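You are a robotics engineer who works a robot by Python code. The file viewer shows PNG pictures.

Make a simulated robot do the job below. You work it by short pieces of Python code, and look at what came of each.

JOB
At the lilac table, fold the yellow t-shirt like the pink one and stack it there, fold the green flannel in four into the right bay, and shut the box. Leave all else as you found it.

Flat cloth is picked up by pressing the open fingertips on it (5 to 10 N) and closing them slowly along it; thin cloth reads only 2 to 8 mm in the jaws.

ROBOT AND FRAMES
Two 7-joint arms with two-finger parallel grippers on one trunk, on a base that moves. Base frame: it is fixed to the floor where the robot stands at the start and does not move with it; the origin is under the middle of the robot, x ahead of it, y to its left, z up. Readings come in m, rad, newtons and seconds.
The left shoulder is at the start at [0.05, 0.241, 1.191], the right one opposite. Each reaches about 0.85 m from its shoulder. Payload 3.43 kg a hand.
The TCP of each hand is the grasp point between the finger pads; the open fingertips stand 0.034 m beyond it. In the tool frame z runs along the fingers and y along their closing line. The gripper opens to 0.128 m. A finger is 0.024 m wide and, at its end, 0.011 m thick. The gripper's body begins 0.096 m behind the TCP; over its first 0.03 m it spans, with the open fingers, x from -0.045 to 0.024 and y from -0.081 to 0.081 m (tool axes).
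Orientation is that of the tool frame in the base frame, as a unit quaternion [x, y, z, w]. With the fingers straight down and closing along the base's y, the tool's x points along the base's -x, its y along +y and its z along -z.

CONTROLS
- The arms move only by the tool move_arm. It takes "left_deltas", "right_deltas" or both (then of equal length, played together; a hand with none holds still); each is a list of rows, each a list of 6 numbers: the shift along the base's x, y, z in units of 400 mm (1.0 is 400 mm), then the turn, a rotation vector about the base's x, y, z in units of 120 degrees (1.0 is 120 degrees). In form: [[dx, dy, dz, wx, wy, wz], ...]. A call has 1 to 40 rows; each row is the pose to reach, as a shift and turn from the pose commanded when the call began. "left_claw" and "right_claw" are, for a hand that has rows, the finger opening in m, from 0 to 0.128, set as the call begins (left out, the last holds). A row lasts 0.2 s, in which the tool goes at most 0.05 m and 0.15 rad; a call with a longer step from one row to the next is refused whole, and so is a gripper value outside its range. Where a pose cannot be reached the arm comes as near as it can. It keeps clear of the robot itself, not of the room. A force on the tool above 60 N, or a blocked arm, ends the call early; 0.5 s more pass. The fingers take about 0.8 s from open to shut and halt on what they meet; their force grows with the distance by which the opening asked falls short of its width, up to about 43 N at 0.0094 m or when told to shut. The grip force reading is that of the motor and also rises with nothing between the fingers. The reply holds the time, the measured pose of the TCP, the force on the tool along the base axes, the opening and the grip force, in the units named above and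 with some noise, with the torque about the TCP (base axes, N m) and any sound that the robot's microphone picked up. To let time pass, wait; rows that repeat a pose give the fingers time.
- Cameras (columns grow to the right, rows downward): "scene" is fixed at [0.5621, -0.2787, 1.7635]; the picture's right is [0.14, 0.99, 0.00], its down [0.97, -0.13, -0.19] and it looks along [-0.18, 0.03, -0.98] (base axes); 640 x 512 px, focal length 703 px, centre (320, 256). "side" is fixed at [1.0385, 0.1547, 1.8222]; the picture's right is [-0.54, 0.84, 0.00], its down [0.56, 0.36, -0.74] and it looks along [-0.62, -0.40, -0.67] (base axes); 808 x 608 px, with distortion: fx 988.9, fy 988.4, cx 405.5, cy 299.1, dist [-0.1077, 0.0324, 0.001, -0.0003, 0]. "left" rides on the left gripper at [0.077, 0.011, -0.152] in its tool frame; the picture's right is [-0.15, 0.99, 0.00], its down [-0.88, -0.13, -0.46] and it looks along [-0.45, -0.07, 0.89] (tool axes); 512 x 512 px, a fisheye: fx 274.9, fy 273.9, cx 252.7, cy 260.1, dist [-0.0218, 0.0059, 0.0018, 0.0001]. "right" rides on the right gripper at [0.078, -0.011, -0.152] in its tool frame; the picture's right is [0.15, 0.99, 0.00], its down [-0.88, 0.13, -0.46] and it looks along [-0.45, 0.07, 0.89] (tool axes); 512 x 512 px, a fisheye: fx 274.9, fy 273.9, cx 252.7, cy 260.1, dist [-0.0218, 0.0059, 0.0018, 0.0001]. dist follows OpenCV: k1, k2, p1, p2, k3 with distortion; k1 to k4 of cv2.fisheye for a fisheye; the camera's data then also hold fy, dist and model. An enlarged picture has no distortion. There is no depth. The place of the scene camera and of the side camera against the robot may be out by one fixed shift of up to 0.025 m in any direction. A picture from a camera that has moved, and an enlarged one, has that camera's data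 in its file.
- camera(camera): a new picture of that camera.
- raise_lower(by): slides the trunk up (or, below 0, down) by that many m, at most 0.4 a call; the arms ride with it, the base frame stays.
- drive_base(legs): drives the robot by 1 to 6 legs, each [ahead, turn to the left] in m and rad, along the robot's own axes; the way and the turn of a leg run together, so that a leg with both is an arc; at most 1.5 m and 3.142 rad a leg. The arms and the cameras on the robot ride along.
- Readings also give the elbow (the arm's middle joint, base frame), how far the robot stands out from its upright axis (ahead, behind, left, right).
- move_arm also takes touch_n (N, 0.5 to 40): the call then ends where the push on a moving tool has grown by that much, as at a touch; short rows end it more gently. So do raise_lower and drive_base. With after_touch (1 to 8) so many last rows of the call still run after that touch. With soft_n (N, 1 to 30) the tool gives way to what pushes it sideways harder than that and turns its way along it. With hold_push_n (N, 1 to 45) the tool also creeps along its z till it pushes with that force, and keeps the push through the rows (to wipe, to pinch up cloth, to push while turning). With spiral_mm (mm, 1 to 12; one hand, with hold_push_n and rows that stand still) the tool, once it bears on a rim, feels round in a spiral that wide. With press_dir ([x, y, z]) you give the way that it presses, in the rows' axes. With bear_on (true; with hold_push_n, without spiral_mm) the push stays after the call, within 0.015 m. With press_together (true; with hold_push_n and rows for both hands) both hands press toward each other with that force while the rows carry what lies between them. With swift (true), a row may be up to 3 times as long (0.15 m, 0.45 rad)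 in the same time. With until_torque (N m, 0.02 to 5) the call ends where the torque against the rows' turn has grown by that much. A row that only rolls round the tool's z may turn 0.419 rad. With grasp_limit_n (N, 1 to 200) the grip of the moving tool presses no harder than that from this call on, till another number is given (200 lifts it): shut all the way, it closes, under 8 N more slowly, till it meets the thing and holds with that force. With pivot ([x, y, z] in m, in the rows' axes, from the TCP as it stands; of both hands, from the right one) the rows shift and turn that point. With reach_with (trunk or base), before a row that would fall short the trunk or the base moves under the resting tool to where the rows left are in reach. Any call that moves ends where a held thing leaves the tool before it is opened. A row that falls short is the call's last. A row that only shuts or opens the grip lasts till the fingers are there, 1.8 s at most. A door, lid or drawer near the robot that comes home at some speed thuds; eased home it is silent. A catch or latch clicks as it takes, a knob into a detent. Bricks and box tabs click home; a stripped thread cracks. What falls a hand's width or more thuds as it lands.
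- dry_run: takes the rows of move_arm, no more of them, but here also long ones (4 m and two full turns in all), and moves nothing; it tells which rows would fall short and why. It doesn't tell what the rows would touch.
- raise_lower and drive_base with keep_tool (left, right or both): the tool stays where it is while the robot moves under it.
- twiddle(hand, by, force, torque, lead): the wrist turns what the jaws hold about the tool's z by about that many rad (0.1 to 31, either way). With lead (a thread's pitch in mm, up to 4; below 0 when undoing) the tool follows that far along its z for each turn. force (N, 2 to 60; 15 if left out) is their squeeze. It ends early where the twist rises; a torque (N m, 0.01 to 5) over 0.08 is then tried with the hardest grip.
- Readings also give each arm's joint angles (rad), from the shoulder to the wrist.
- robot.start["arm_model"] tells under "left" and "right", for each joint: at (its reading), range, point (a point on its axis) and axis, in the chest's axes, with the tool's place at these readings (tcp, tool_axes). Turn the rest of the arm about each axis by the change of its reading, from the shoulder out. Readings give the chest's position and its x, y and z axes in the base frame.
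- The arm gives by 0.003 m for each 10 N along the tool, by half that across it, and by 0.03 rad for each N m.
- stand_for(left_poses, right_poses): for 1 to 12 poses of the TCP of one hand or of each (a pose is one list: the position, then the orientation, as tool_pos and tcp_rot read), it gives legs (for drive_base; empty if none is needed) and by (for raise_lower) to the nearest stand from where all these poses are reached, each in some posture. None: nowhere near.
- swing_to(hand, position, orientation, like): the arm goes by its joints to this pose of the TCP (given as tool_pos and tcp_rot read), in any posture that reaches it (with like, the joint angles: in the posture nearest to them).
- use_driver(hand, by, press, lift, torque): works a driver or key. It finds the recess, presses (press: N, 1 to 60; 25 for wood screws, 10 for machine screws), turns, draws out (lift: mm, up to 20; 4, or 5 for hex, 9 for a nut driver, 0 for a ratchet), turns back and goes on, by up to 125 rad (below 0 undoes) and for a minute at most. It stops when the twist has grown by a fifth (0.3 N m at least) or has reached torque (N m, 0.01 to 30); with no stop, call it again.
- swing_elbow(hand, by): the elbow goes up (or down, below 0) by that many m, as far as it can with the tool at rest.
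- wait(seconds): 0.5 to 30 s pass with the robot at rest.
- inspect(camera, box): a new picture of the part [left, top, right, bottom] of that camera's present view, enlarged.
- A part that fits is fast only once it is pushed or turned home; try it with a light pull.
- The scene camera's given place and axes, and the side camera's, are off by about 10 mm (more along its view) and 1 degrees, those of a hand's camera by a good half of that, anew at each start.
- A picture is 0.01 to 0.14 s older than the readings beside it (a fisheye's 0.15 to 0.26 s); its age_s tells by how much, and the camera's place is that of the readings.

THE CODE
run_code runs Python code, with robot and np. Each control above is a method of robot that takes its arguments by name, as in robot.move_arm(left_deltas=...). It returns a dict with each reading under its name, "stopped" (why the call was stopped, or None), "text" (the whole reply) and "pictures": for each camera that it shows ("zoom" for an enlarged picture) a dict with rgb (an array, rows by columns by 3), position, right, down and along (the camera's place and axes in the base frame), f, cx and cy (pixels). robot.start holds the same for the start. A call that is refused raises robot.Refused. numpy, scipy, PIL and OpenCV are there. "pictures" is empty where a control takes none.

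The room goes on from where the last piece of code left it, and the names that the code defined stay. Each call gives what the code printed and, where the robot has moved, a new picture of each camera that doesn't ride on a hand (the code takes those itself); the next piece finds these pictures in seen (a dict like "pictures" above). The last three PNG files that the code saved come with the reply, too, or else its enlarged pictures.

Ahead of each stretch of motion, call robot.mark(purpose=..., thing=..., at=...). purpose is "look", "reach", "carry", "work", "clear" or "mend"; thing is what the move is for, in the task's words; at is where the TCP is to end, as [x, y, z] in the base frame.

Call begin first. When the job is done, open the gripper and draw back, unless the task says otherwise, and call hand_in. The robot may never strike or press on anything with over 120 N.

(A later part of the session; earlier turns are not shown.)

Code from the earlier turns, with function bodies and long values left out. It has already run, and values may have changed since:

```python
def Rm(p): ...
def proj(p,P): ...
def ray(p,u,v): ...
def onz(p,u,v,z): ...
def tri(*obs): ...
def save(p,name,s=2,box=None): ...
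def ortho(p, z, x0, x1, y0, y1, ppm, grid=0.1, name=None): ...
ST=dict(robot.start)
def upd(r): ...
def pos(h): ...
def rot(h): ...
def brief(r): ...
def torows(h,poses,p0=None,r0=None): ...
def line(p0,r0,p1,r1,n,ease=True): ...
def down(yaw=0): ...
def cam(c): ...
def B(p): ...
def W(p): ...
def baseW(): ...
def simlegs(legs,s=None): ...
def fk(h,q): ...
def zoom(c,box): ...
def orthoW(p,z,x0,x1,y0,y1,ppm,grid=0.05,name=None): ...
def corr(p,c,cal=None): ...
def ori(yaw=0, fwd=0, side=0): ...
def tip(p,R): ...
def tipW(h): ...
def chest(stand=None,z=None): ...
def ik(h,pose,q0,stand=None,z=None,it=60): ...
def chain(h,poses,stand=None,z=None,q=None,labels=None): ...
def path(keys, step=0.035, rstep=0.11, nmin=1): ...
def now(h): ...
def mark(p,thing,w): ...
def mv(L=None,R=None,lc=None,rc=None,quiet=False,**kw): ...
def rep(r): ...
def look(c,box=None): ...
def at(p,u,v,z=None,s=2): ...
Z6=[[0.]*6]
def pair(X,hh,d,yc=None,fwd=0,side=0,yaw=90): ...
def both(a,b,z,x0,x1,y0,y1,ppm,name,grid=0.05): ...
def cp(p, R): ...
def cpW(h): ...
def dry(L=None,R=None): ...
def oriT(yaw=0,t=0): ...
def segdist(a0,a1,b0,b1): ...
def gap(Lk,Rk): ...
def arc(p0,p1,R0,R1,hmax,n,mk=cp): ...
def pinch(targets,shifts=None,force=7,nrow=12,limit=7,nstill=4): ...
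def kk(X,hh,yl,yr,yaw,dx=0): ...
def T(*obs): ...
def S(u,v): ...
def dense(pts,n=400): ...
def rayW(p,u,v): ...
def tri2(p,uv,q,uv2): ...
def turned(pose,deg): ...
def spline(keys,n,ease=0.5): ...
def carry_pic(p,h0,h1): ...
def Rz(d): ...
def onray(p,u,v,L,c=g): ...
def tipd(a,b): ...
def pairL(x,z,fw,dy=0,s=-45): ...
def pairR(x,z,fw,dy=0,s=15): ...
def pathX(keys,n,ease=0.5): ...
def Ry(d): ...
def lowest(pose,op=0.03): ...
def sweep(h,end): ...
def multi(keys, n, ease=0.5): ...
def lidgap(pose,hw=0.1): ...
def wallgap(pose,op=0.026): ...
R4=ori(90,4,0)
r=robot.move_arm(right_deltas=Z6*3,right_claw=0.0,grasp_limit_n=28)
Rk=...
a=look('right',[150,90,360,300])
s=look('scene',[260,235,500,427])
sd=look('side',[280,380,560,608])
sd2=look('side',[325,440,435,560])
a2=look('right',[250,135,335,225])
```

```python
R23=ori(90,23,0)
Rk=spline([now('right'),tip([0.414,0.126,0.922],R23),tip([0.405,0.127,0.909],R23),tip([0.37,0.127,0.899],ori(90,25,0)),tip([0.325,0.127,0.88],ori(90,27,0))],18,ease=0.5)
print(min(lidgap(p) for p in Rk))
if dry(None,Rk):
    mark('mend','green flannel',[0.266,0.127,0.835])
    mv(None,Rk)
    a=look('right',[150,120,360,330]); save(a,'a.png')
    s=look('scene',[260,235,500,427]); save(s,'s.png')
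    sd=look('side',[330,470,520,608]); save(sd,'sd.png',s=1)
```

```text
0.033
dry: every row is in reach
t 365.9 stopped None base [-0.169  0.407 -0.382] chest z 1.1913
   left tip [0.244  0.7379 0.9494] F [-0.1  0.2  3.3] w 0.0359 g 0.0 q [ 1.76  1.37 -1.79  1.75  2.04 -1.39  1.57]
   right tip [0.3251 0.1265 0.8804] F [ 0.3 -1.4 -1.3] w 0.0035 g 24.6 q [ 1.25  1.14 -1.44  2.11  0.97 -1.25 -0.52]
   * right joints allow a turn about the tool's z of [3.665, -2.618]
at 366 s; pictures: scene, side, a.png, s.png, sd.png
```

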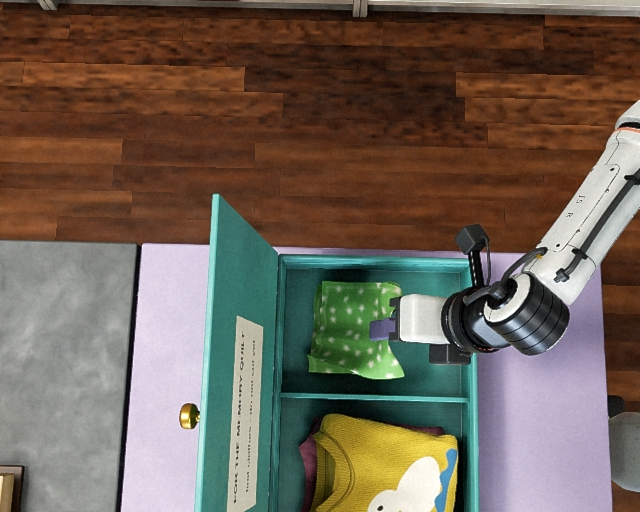

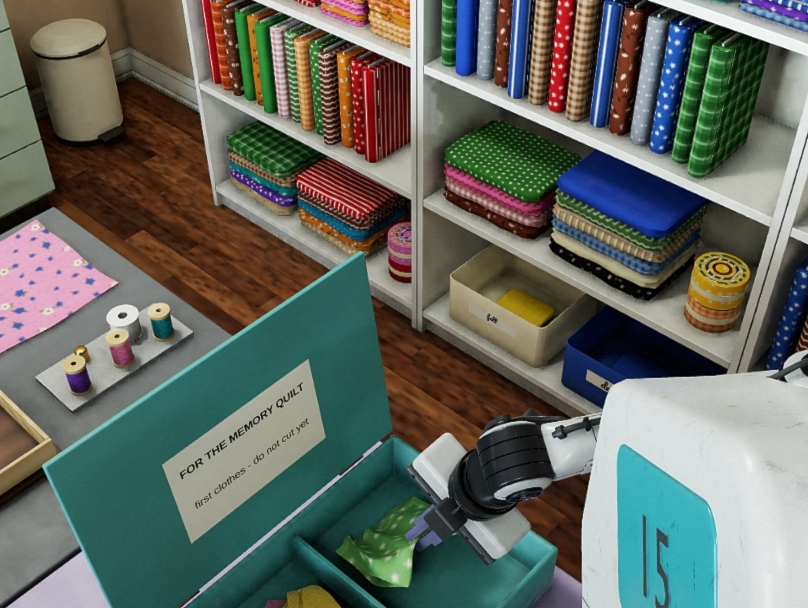

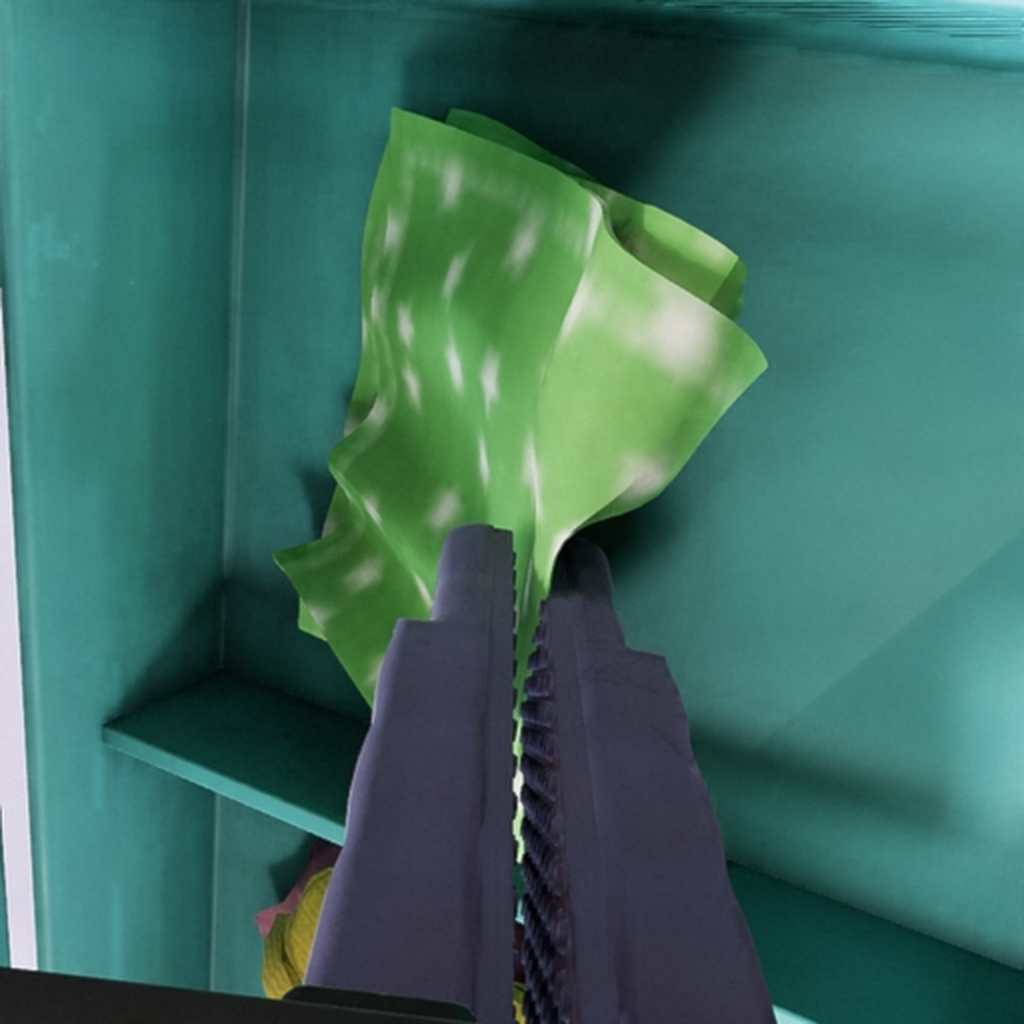

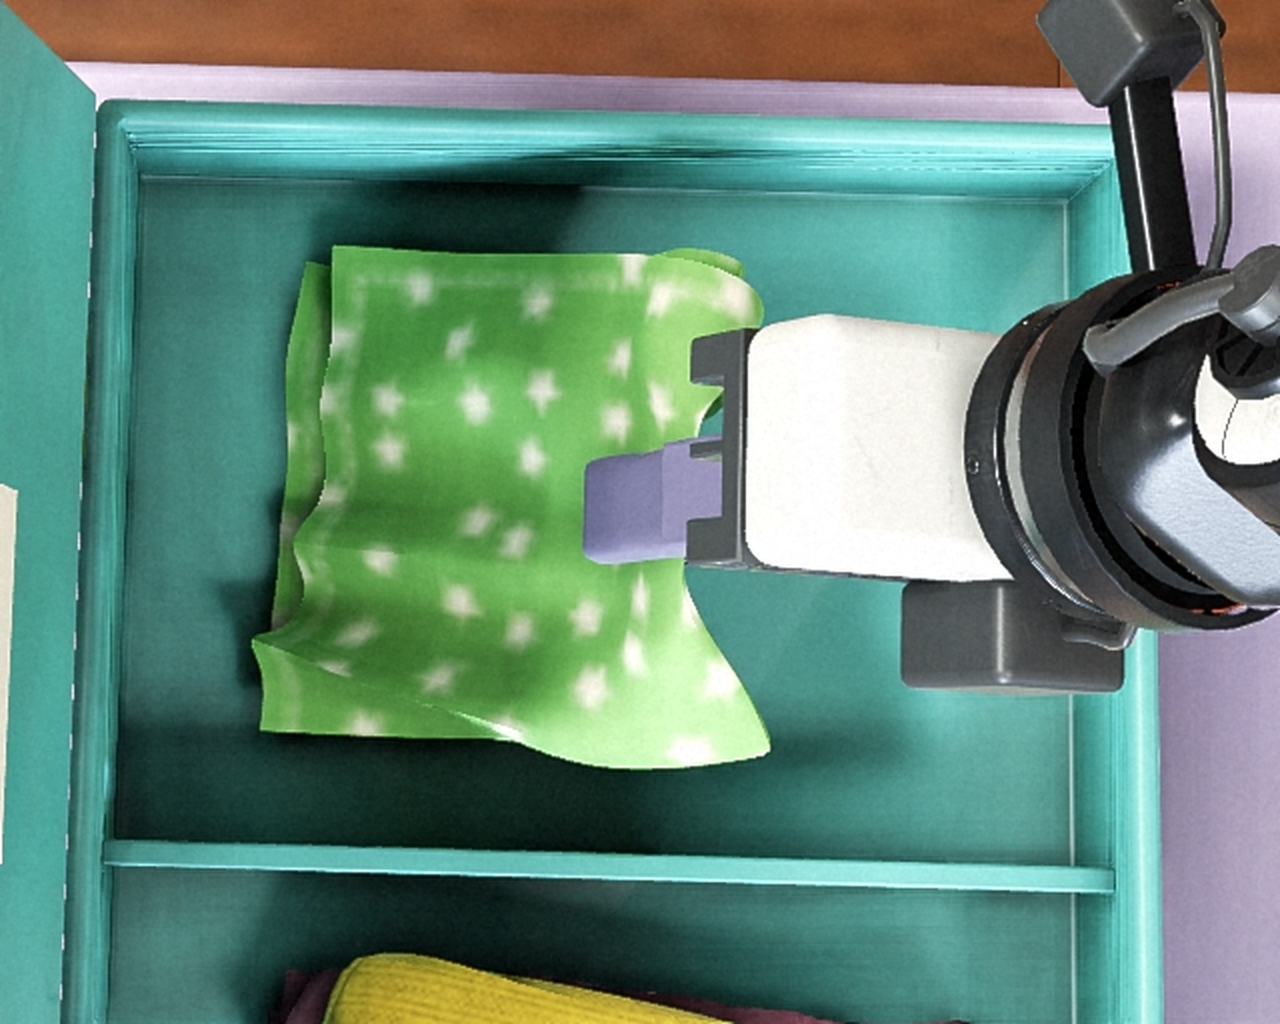

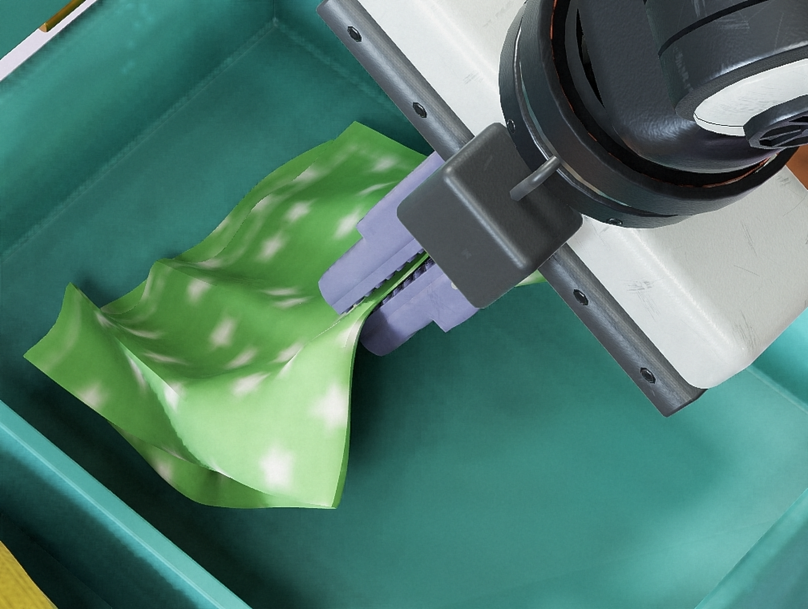

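```python
l=look('left'); uv=proj(l,B([0.35,0.12,0.83]))[0]; print(uv)
u,v=int(uv[0]),int(uv[1])
save(l,'l.png')
b=look('left',[max(u-40,0),max(v-40,0),u+40,max(v-40,0)+80]); save(b,'b.png')
a2=look('right',[225,130,325,230]); save(a2,'a2.png')
```

```text
[106.4403  15.5622]
at 366 s; pictures: l.png, b.png, a2.png
```

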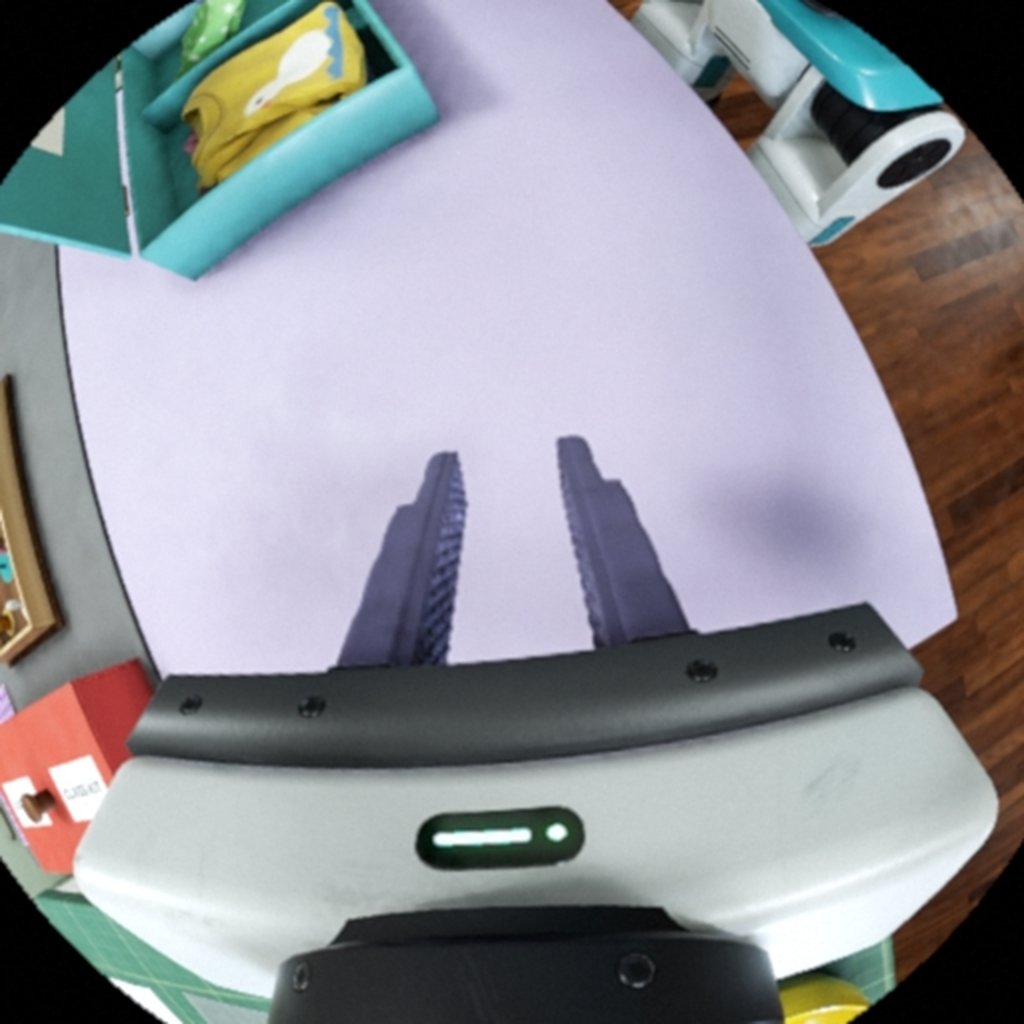

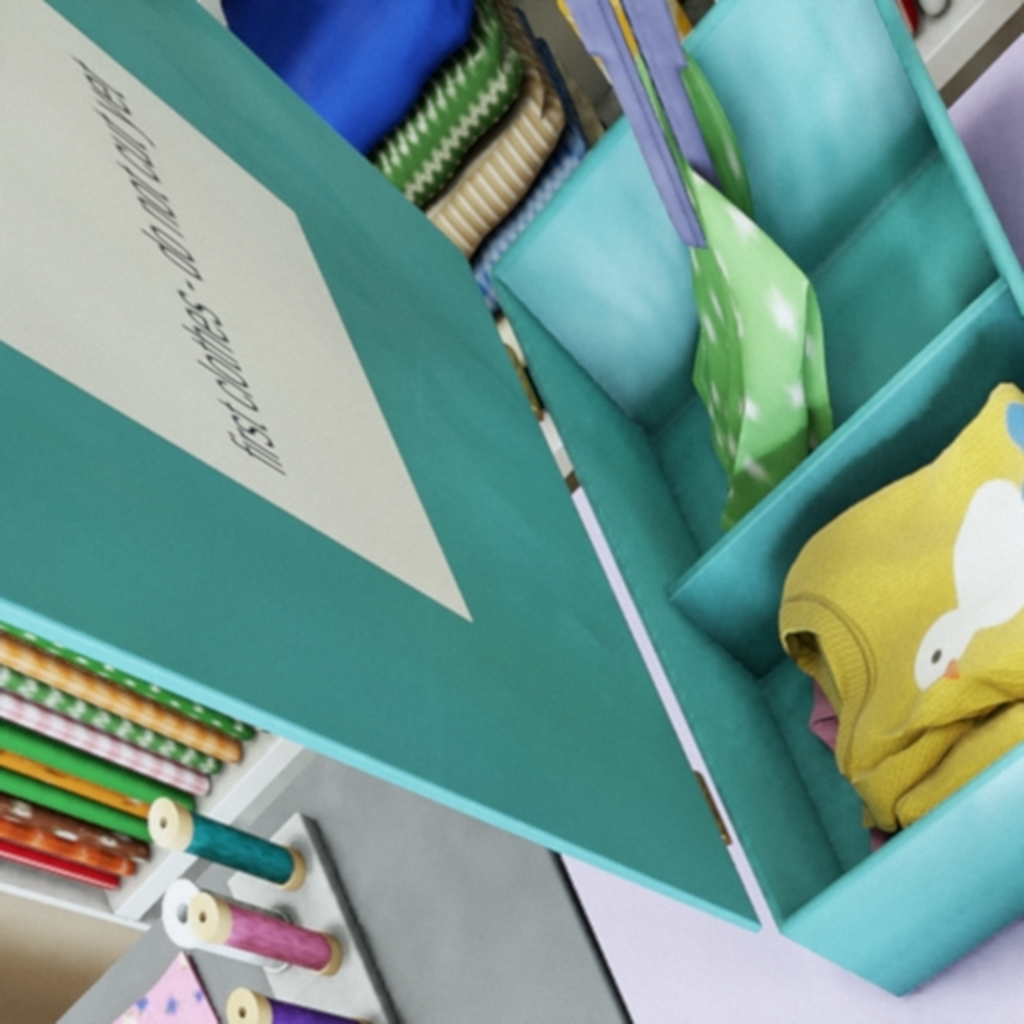

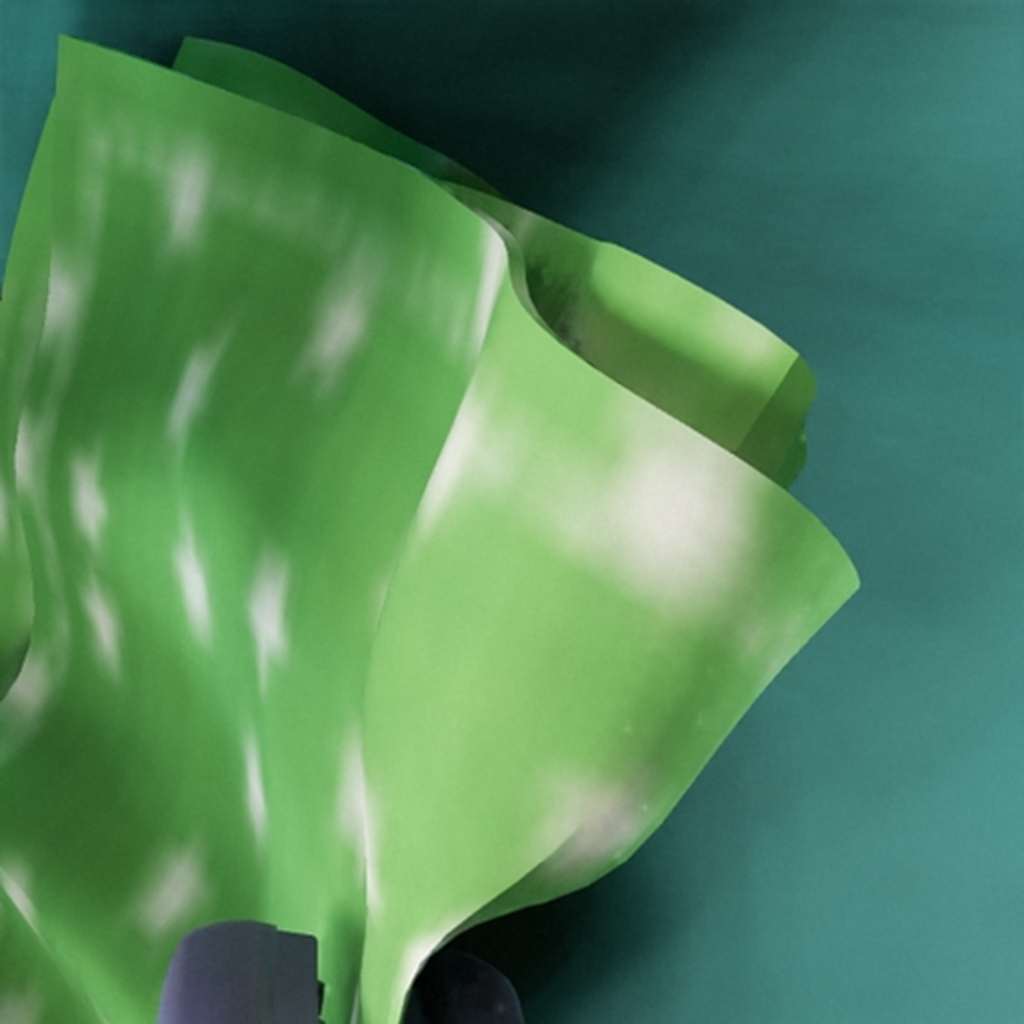

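```python
print('3rd corner',at(a2,187,38,0.806).round(3),'B',at(s,305,262,0.81).round(3),'C',T((a2,62,35),(s,333,246)))
Rk=spline([now('right'),tip([0.297,0.126,0.858],ori(90,29,0)),tip([0.274,0.126,0.834],ori(90,31,0))],10,ease=0.5)
if dry(None,Rk):
    mv(None,Rk,quiet=True)
    k1=tip([0.272,0.126,0.835],ori(90,28,0))
    Rk=line(*now('right'),*k1,3)
    Rk+=spline([k1,tip([0.256,0.126,0.846],ori(90,20,0)),tip([0.244,0.126,0.867],ori(90,14,0)),tip([0.25,0.128,0.91],ori(90,10,0))],10,ease=0.4)
    print([wallgap(p) for p in Rk])
    mark('clear','green flannel',[0.25,0.128,0.91])
    mv(None,Rk,rc=0.026)
    a=look('right',[130,120,340,330]); save(a,'a.png')
    s=look('scene',[260,235,500,427]); save(s,'s.png')
    sd=look('side',[330,470,520,608]); save(sd,'sd.png',s=1)
```

```text
3rd corner [0.391 0.055 0.806] B [0.406 0.058 0.81 ] C (array([0.399 , 0.0553, 0.8169]), [0.001, 0.001])
dry: every row is in reach
[0.005, 0.023, 0.023, 0.019, 0.015, 0.01, 0.012, 0.016, 0.014, None, None, None, None]
t 371.2 stopped None base [-0.169  0.407 -0.382] chest z 1.1889
   left tip [0.2439 0.7379 0.9493] F [1.2 0.4 2.8] w 0.0359 g 0.0 q [ 1.77  1.37 -1.79  1.75  2.04 -1.39  1.57]
   right tip [0.2503 0.128  0.9108] F [-1.1 -0.2 -1.7] w 0.0265 g 0.1 q [ 1.4   1.16 -1.41  2.14  1.36 -1.51 -0.59]
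   * right joints allow a turn about the tool's z of [3.491, -2.443]
at 371 s; pictures: scene, side, a.png, s.png, sd.png
```

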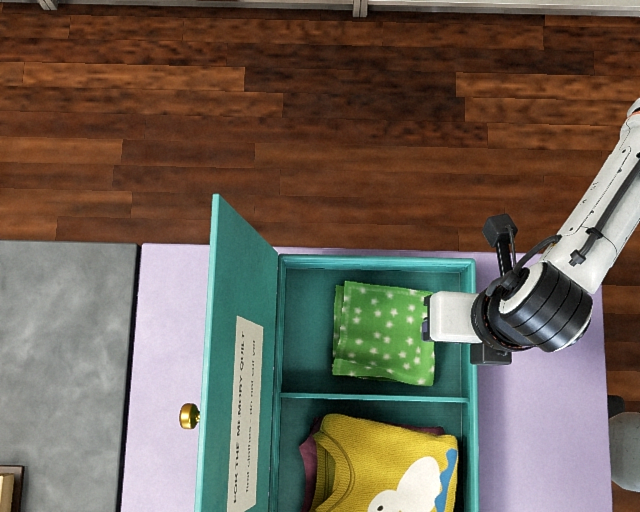

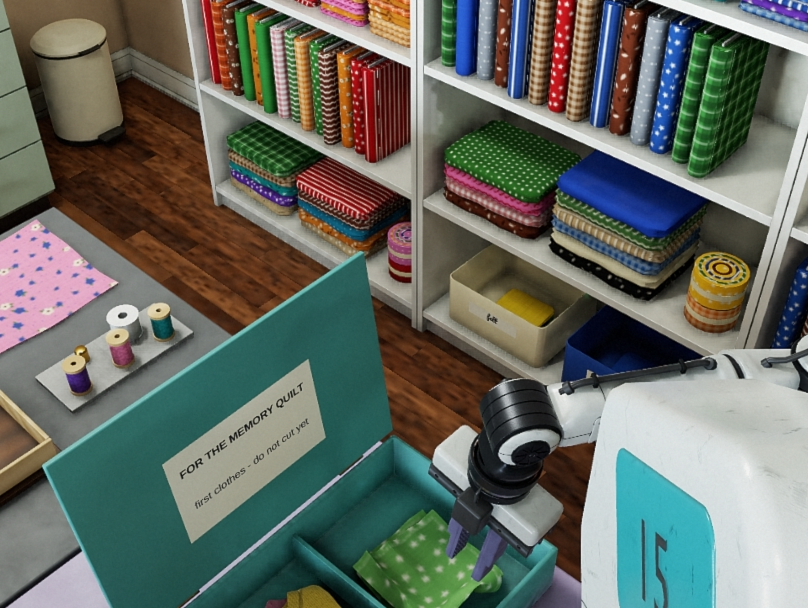

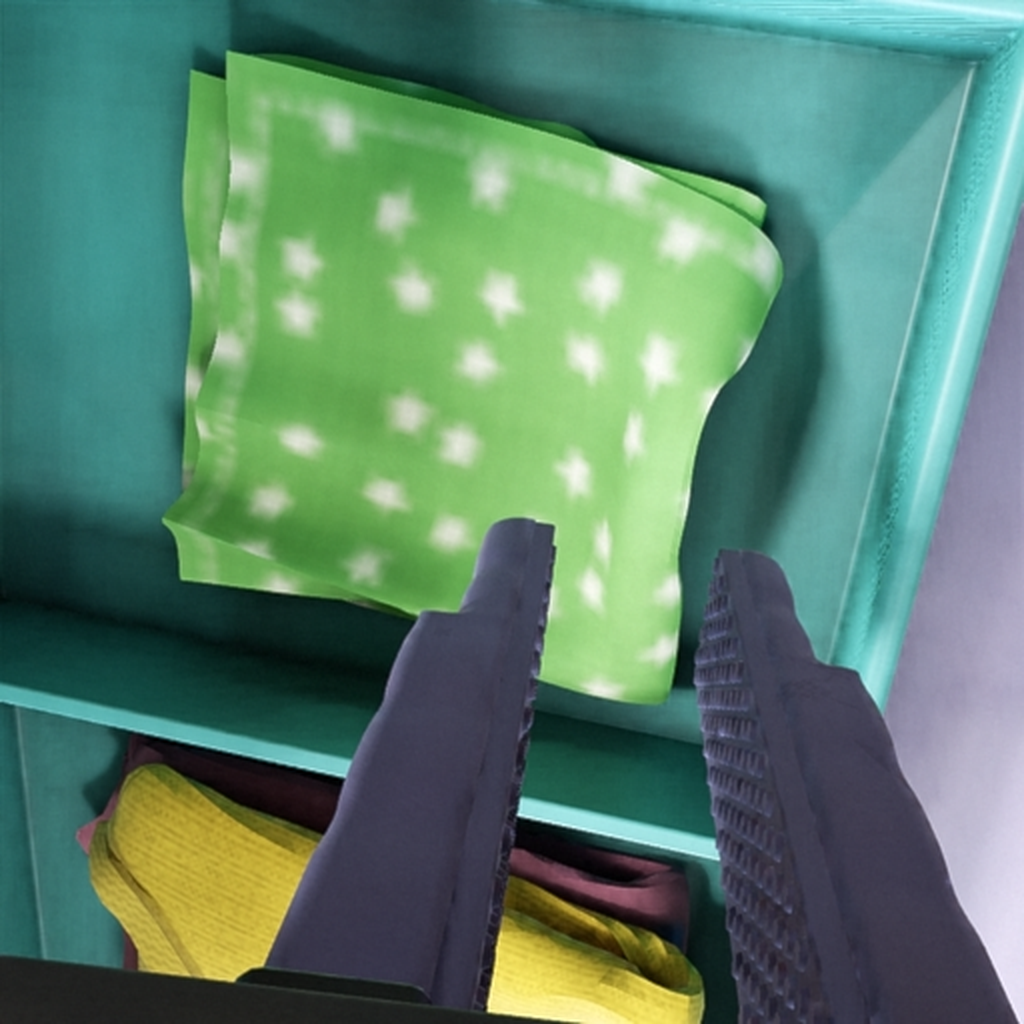

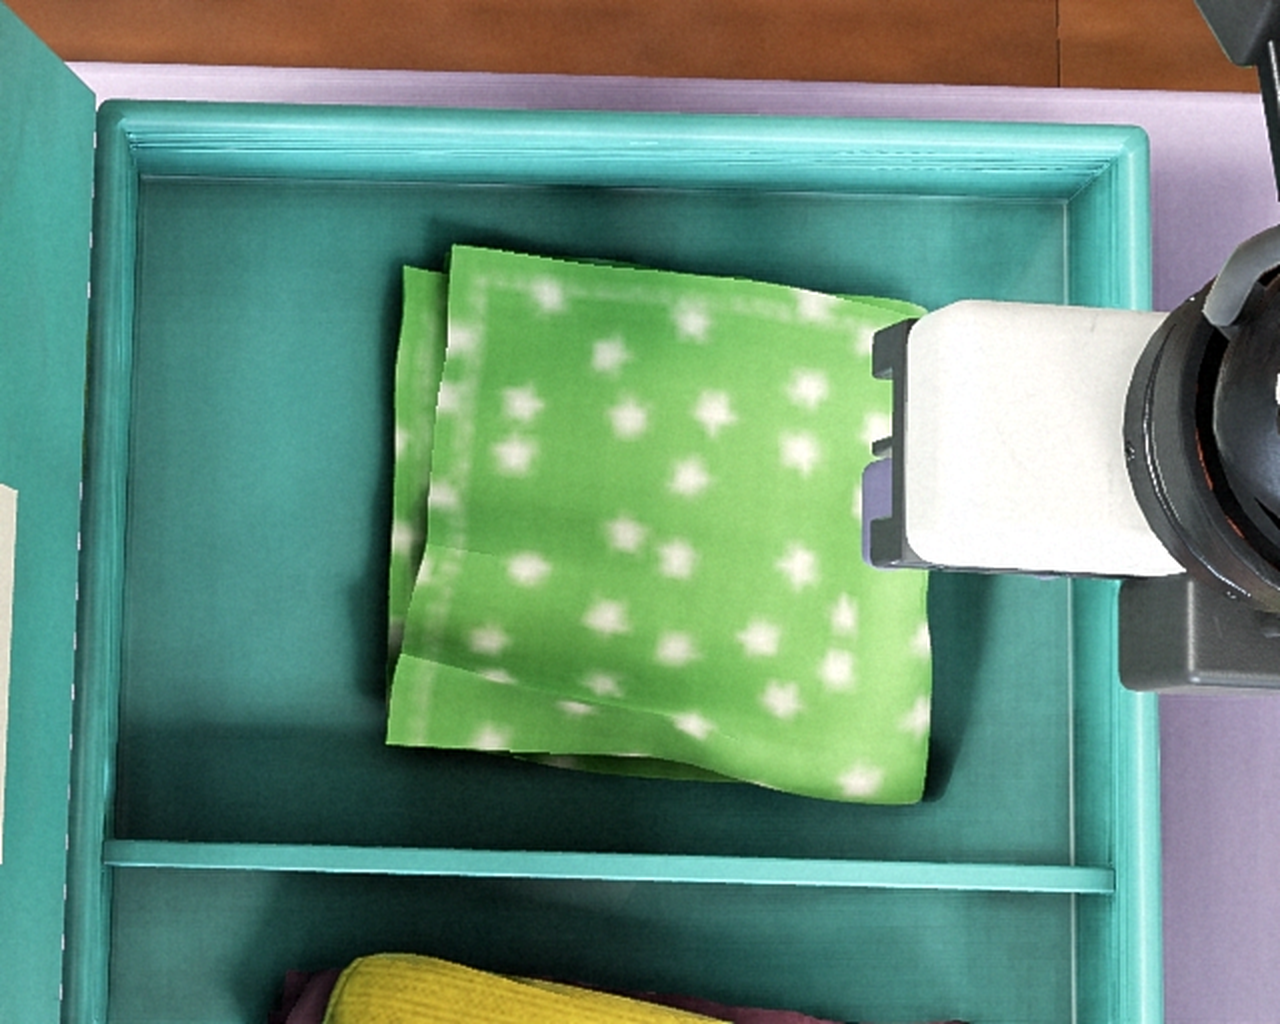

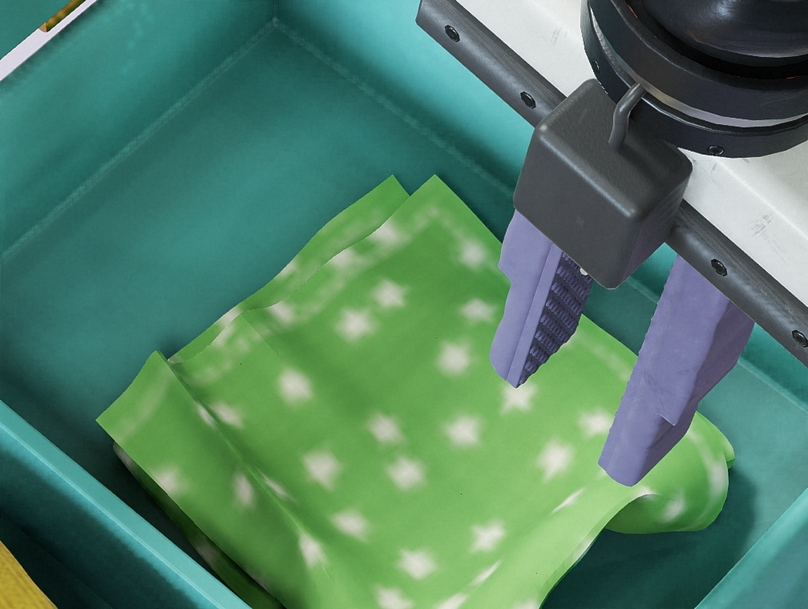

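```python
for ua,us,ud in [((574,473),(798,565),(487,537)),((590,586),(836,667),(457,600)),((602,540),(843,612),(485,575)),((584,357),(798,452),(554,460)),((600,285),(807,388),(595,424)),((409,413),(624,533),(385,429)),((269,500),(488,638),(225,414)),((338,128),(548,294),(472,252))]:
    P,e=T((a,*ua),(s,*us),(sd,2*ud[0],2*ud[1])); print(P.round(3),np.round(e,4))
print(T((a,667,590),(s,921,638)),T((a,660,650),(s,917,715)),T((a,600,690),(s,858,778)))
print(T((a,632,437),(sd,2*566,2*500)),T((a,657,360),(sd,2*622,2*468)),T((a,712,395),(sd,2*650,2*496)))
print('C',T((a,227,51),(s,453,245),(sd,872,350)),'B',T((a,191,71),(s,404,266),(sd,788,352)))
print('sigma',T((a,164,521),(s,402,655),(sd,314,702)))
```

```text
[0.277 0.134 0.817] [0.0024 0.001  0.0025]
[0.268 0.159 0.827] [0.0025 0.0012 0.0035]
[0.267 0.146 0.826] [0.0025 0.0015 0.0024]
[0.278 0.105 0.821] [0.0022 0.0008 0.0023]
[0.276 0.089 0.822] [0.002  0.0008 0.0018]
[0.321 0.127 0.816] [0.0024 0.0012 0.0027]
[0.356 0.155 0.82 ] [0.0028 0.0013 0.0032]
[0.343 0.066 0.815] [0.0022 0.0009 0.0023]
(array([0.2495, 0.1519, 0.8408]), [0.0002, 0.0002]) (array([0.2493, 0.1705, 0.8335]), [0.0003, 0.0003]) (array([0.2632, 0.1864, 0.8298]), [0.0004, 0.0004])
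(array([0.2619, 0.1189, 0.8341]), [0.002, 0.002]) (array([0.2583, 0.1009, 0.8333]), [0.0028, 0.0028]) (array([0.2448, 0.1052, 0.839 ]), [0.0025, 0.0025])
C (array([0.3679, 0.0538, 0.8174]), [0.0027, 0.0007, 0.0029]) B (array([0.3802, 0.0588, 0.8107]), [0.0029, 0.0009, 0.0032])
sigma (array([0.3771, 0.1611, 0.8352]), [0.0026, 0.0013, 0.0035])
at 371 s; pictures: none, as the robot has not moved
```

```python
R0_=ori(0,3,0)
Rk=spline([now('right'),tip([0.254,0.128,0.893],ori(35,6,0)),tip([0.254,0.128,0.872],ori(4,4,0)),tip([0.253,0.128,0.85],R0_)],16,ease=0.4)
Rp=line(*Rk[-1],*tip([0.247,0.128,0.806],R0_),6,ease=False)
if dry(None,Rk+Rp):
    mark('work','green flannel',[0.247,0.128,0.81])
    mv(None,Rk,rc=0.05,grasp_limit_n=200,quiet=True)
    mv(None,Rp,touch_n=6)
    p=tipW('right')
    mark('clear','green flannel',[0.255,0.128,0.99])
    Rk=spline([now('right'),tip([p[0],p[1],0.87],R0_),tip([0.255,0.128,0.99],R0_)],9,ease=0.6)
    mv(None,Rk)
    a=look('right',[150,130,360,340]); save(a,'a.png')
    s=look('scene',[260,235,500,427]); save(s,'s.png')
    sd=look('side',[330,470,520,608]); save(sd,'sd.png',s=1)
```

```text
dry: every row is in reach
t 377.2 stopped stopped in row 6 (right hand): the force on the tool changed by as much as was asked; the commanded pose now lies on the row's line, as far along as the tool got base [-0.169  0.407 -0.382] chest z 1.1884
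   left tip [0.2437 0.738  0.9493] F [ 1.7  1.6 -0.3] w 0.0359 g 0.1 q [ 1.77  1.37 -1.79  1.75  2.04 -1.4   1.57]
   right tip [0.2482 0.1278 0.8119] F [-0.2 -1.9  1.9] w 0.0503 g 0.5 q [ 1.19  1.06 -1.46  1.96  1.28 -1.4   0.9 ]
   * right joints allow a turn about the tool's z of [2.094, -3.84]
   * stopped in row 6 (right hand) the force on the tool changed by as much as was asked; the commanded pose now lies on the row's line, as far along as the tool got
t 379.5 stopped None base [-0.169  0.407 -0.382] chest z 1.1912
   left tip [0.2438 0.7378 0.9494] F [1.5 0.9 1.1] w 0.0359 g 0.0 q [ 1.76  1.37 -1.79  1.75  2.04 -1.39  1.57]
   right tip [0.2544 0.1282 0.99  ] F [-0.2 -0.3 -1. ] w 0.0503 g 0.0 q [ 1.5   1.05 -1.26  1.97  1.59 -1.78  0.92]
   * right joints allow a turn about the tool's z of [2.094, -3.84]
at 379 s; pictures: scene, side, a.png, s.png, sd.png
```

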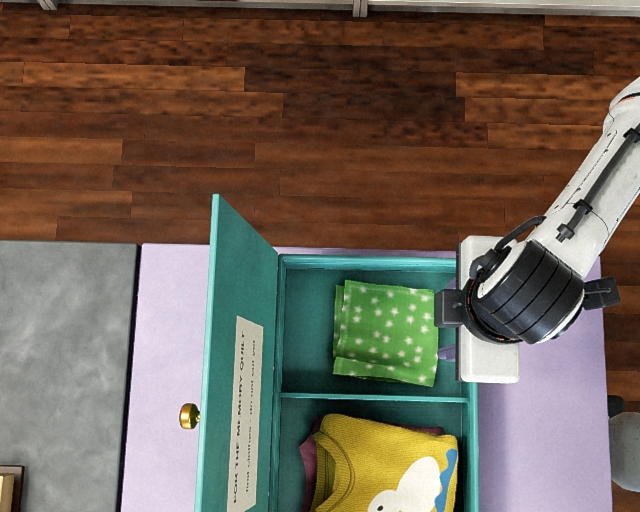

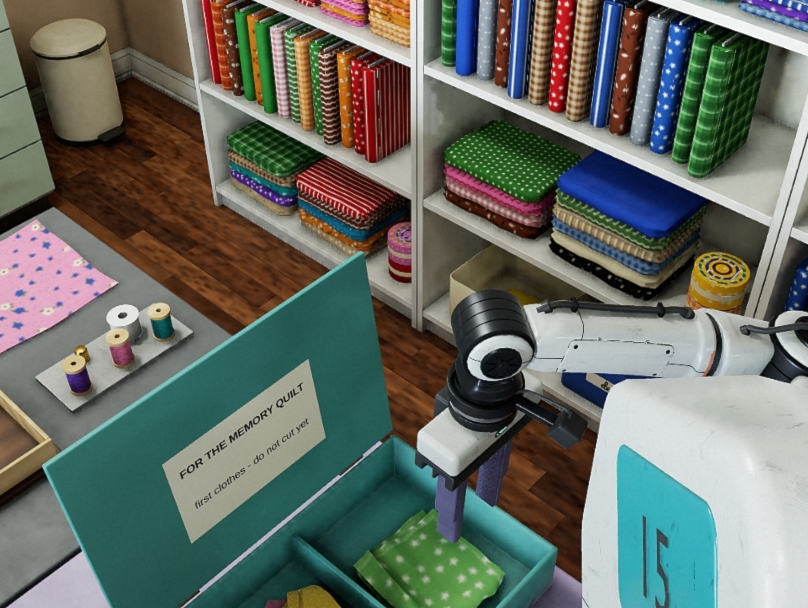

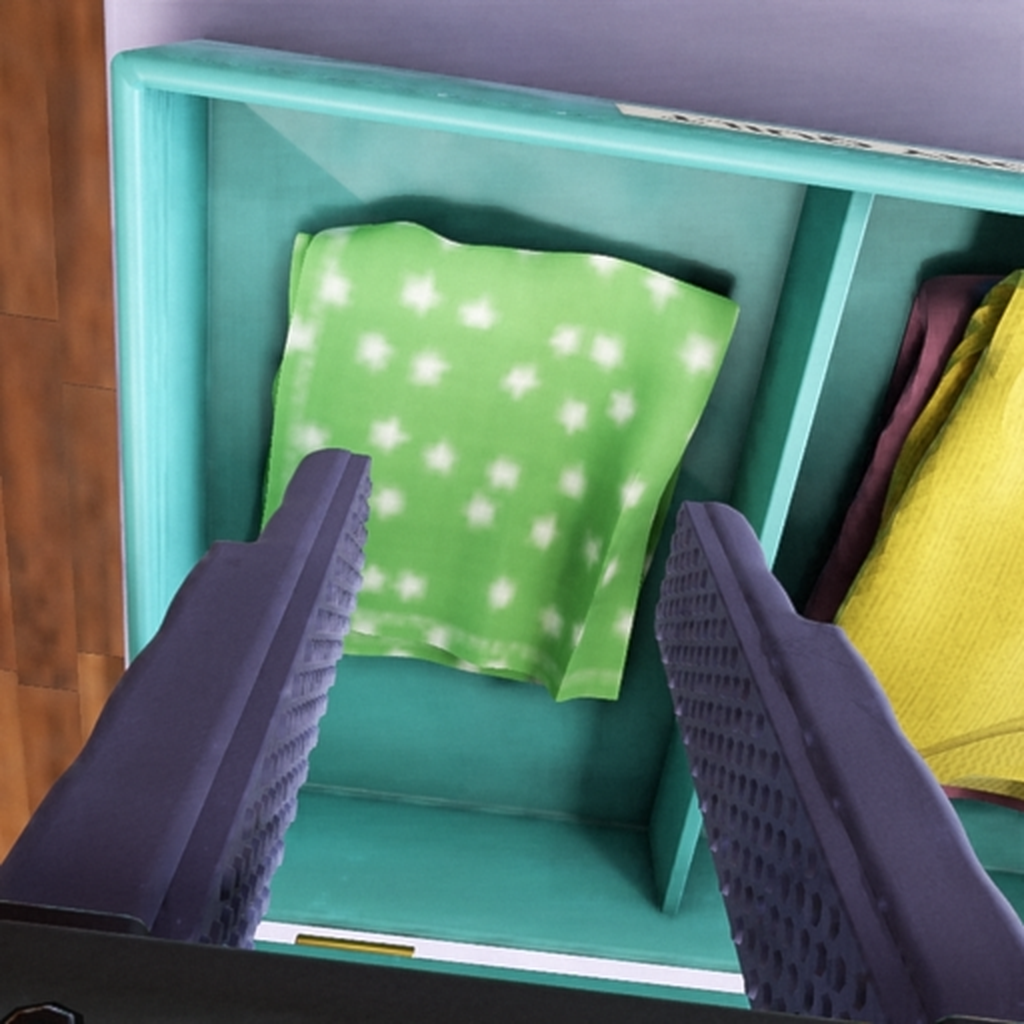

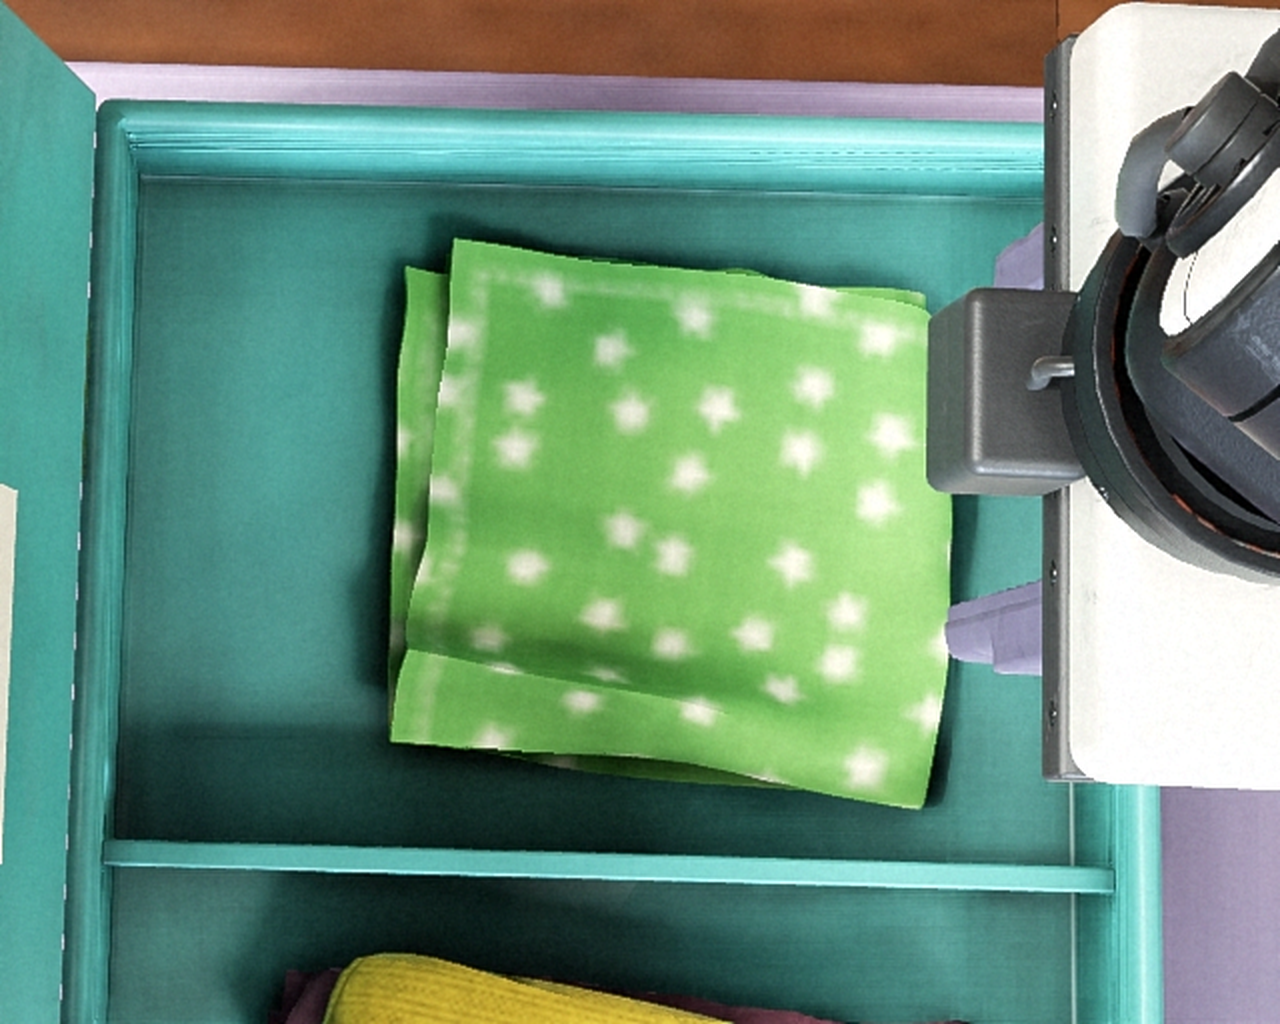

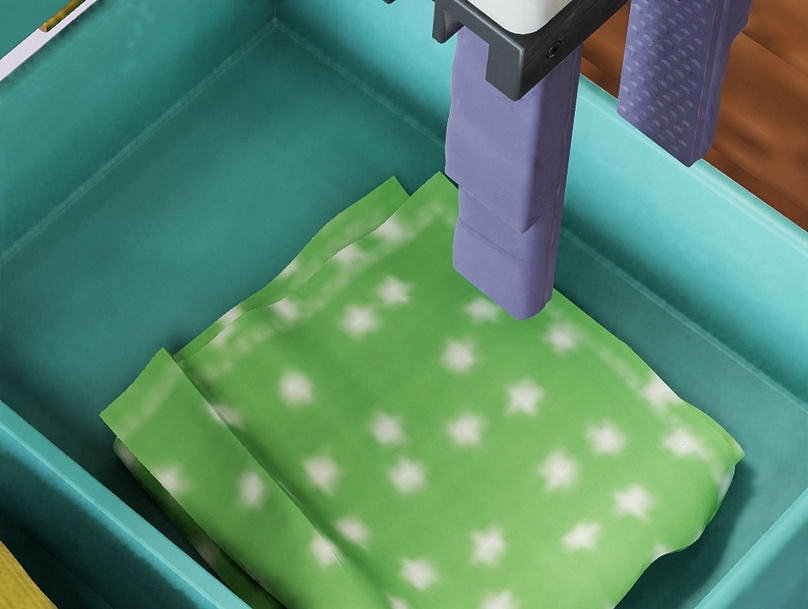

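```python
ps=look('scene',None) if False else None
```

```text
at 379 s; pictures: none, as the robot has not moved
```

```python
ps=look('scene'); pd=look('side'); pr=look('right')
save(ps,'a.png'); save(pd,'b.png',1.5)
pz=look('scene',[130,356,250,476]); save(pz,'c.png',1)
print(pz['rgb'].shape, pz['f'], ps['position'], W(ps['position']), W(pd['position']))
```

```text
(512, 640, 3) 3001.0 [ 0.5717 -0.2729  1.7791] [0.3908 0.2194 1.7791] [-0.1143  0.6109  1.8331]
at 379 s; pictures: a.png, b.png, c.png
```

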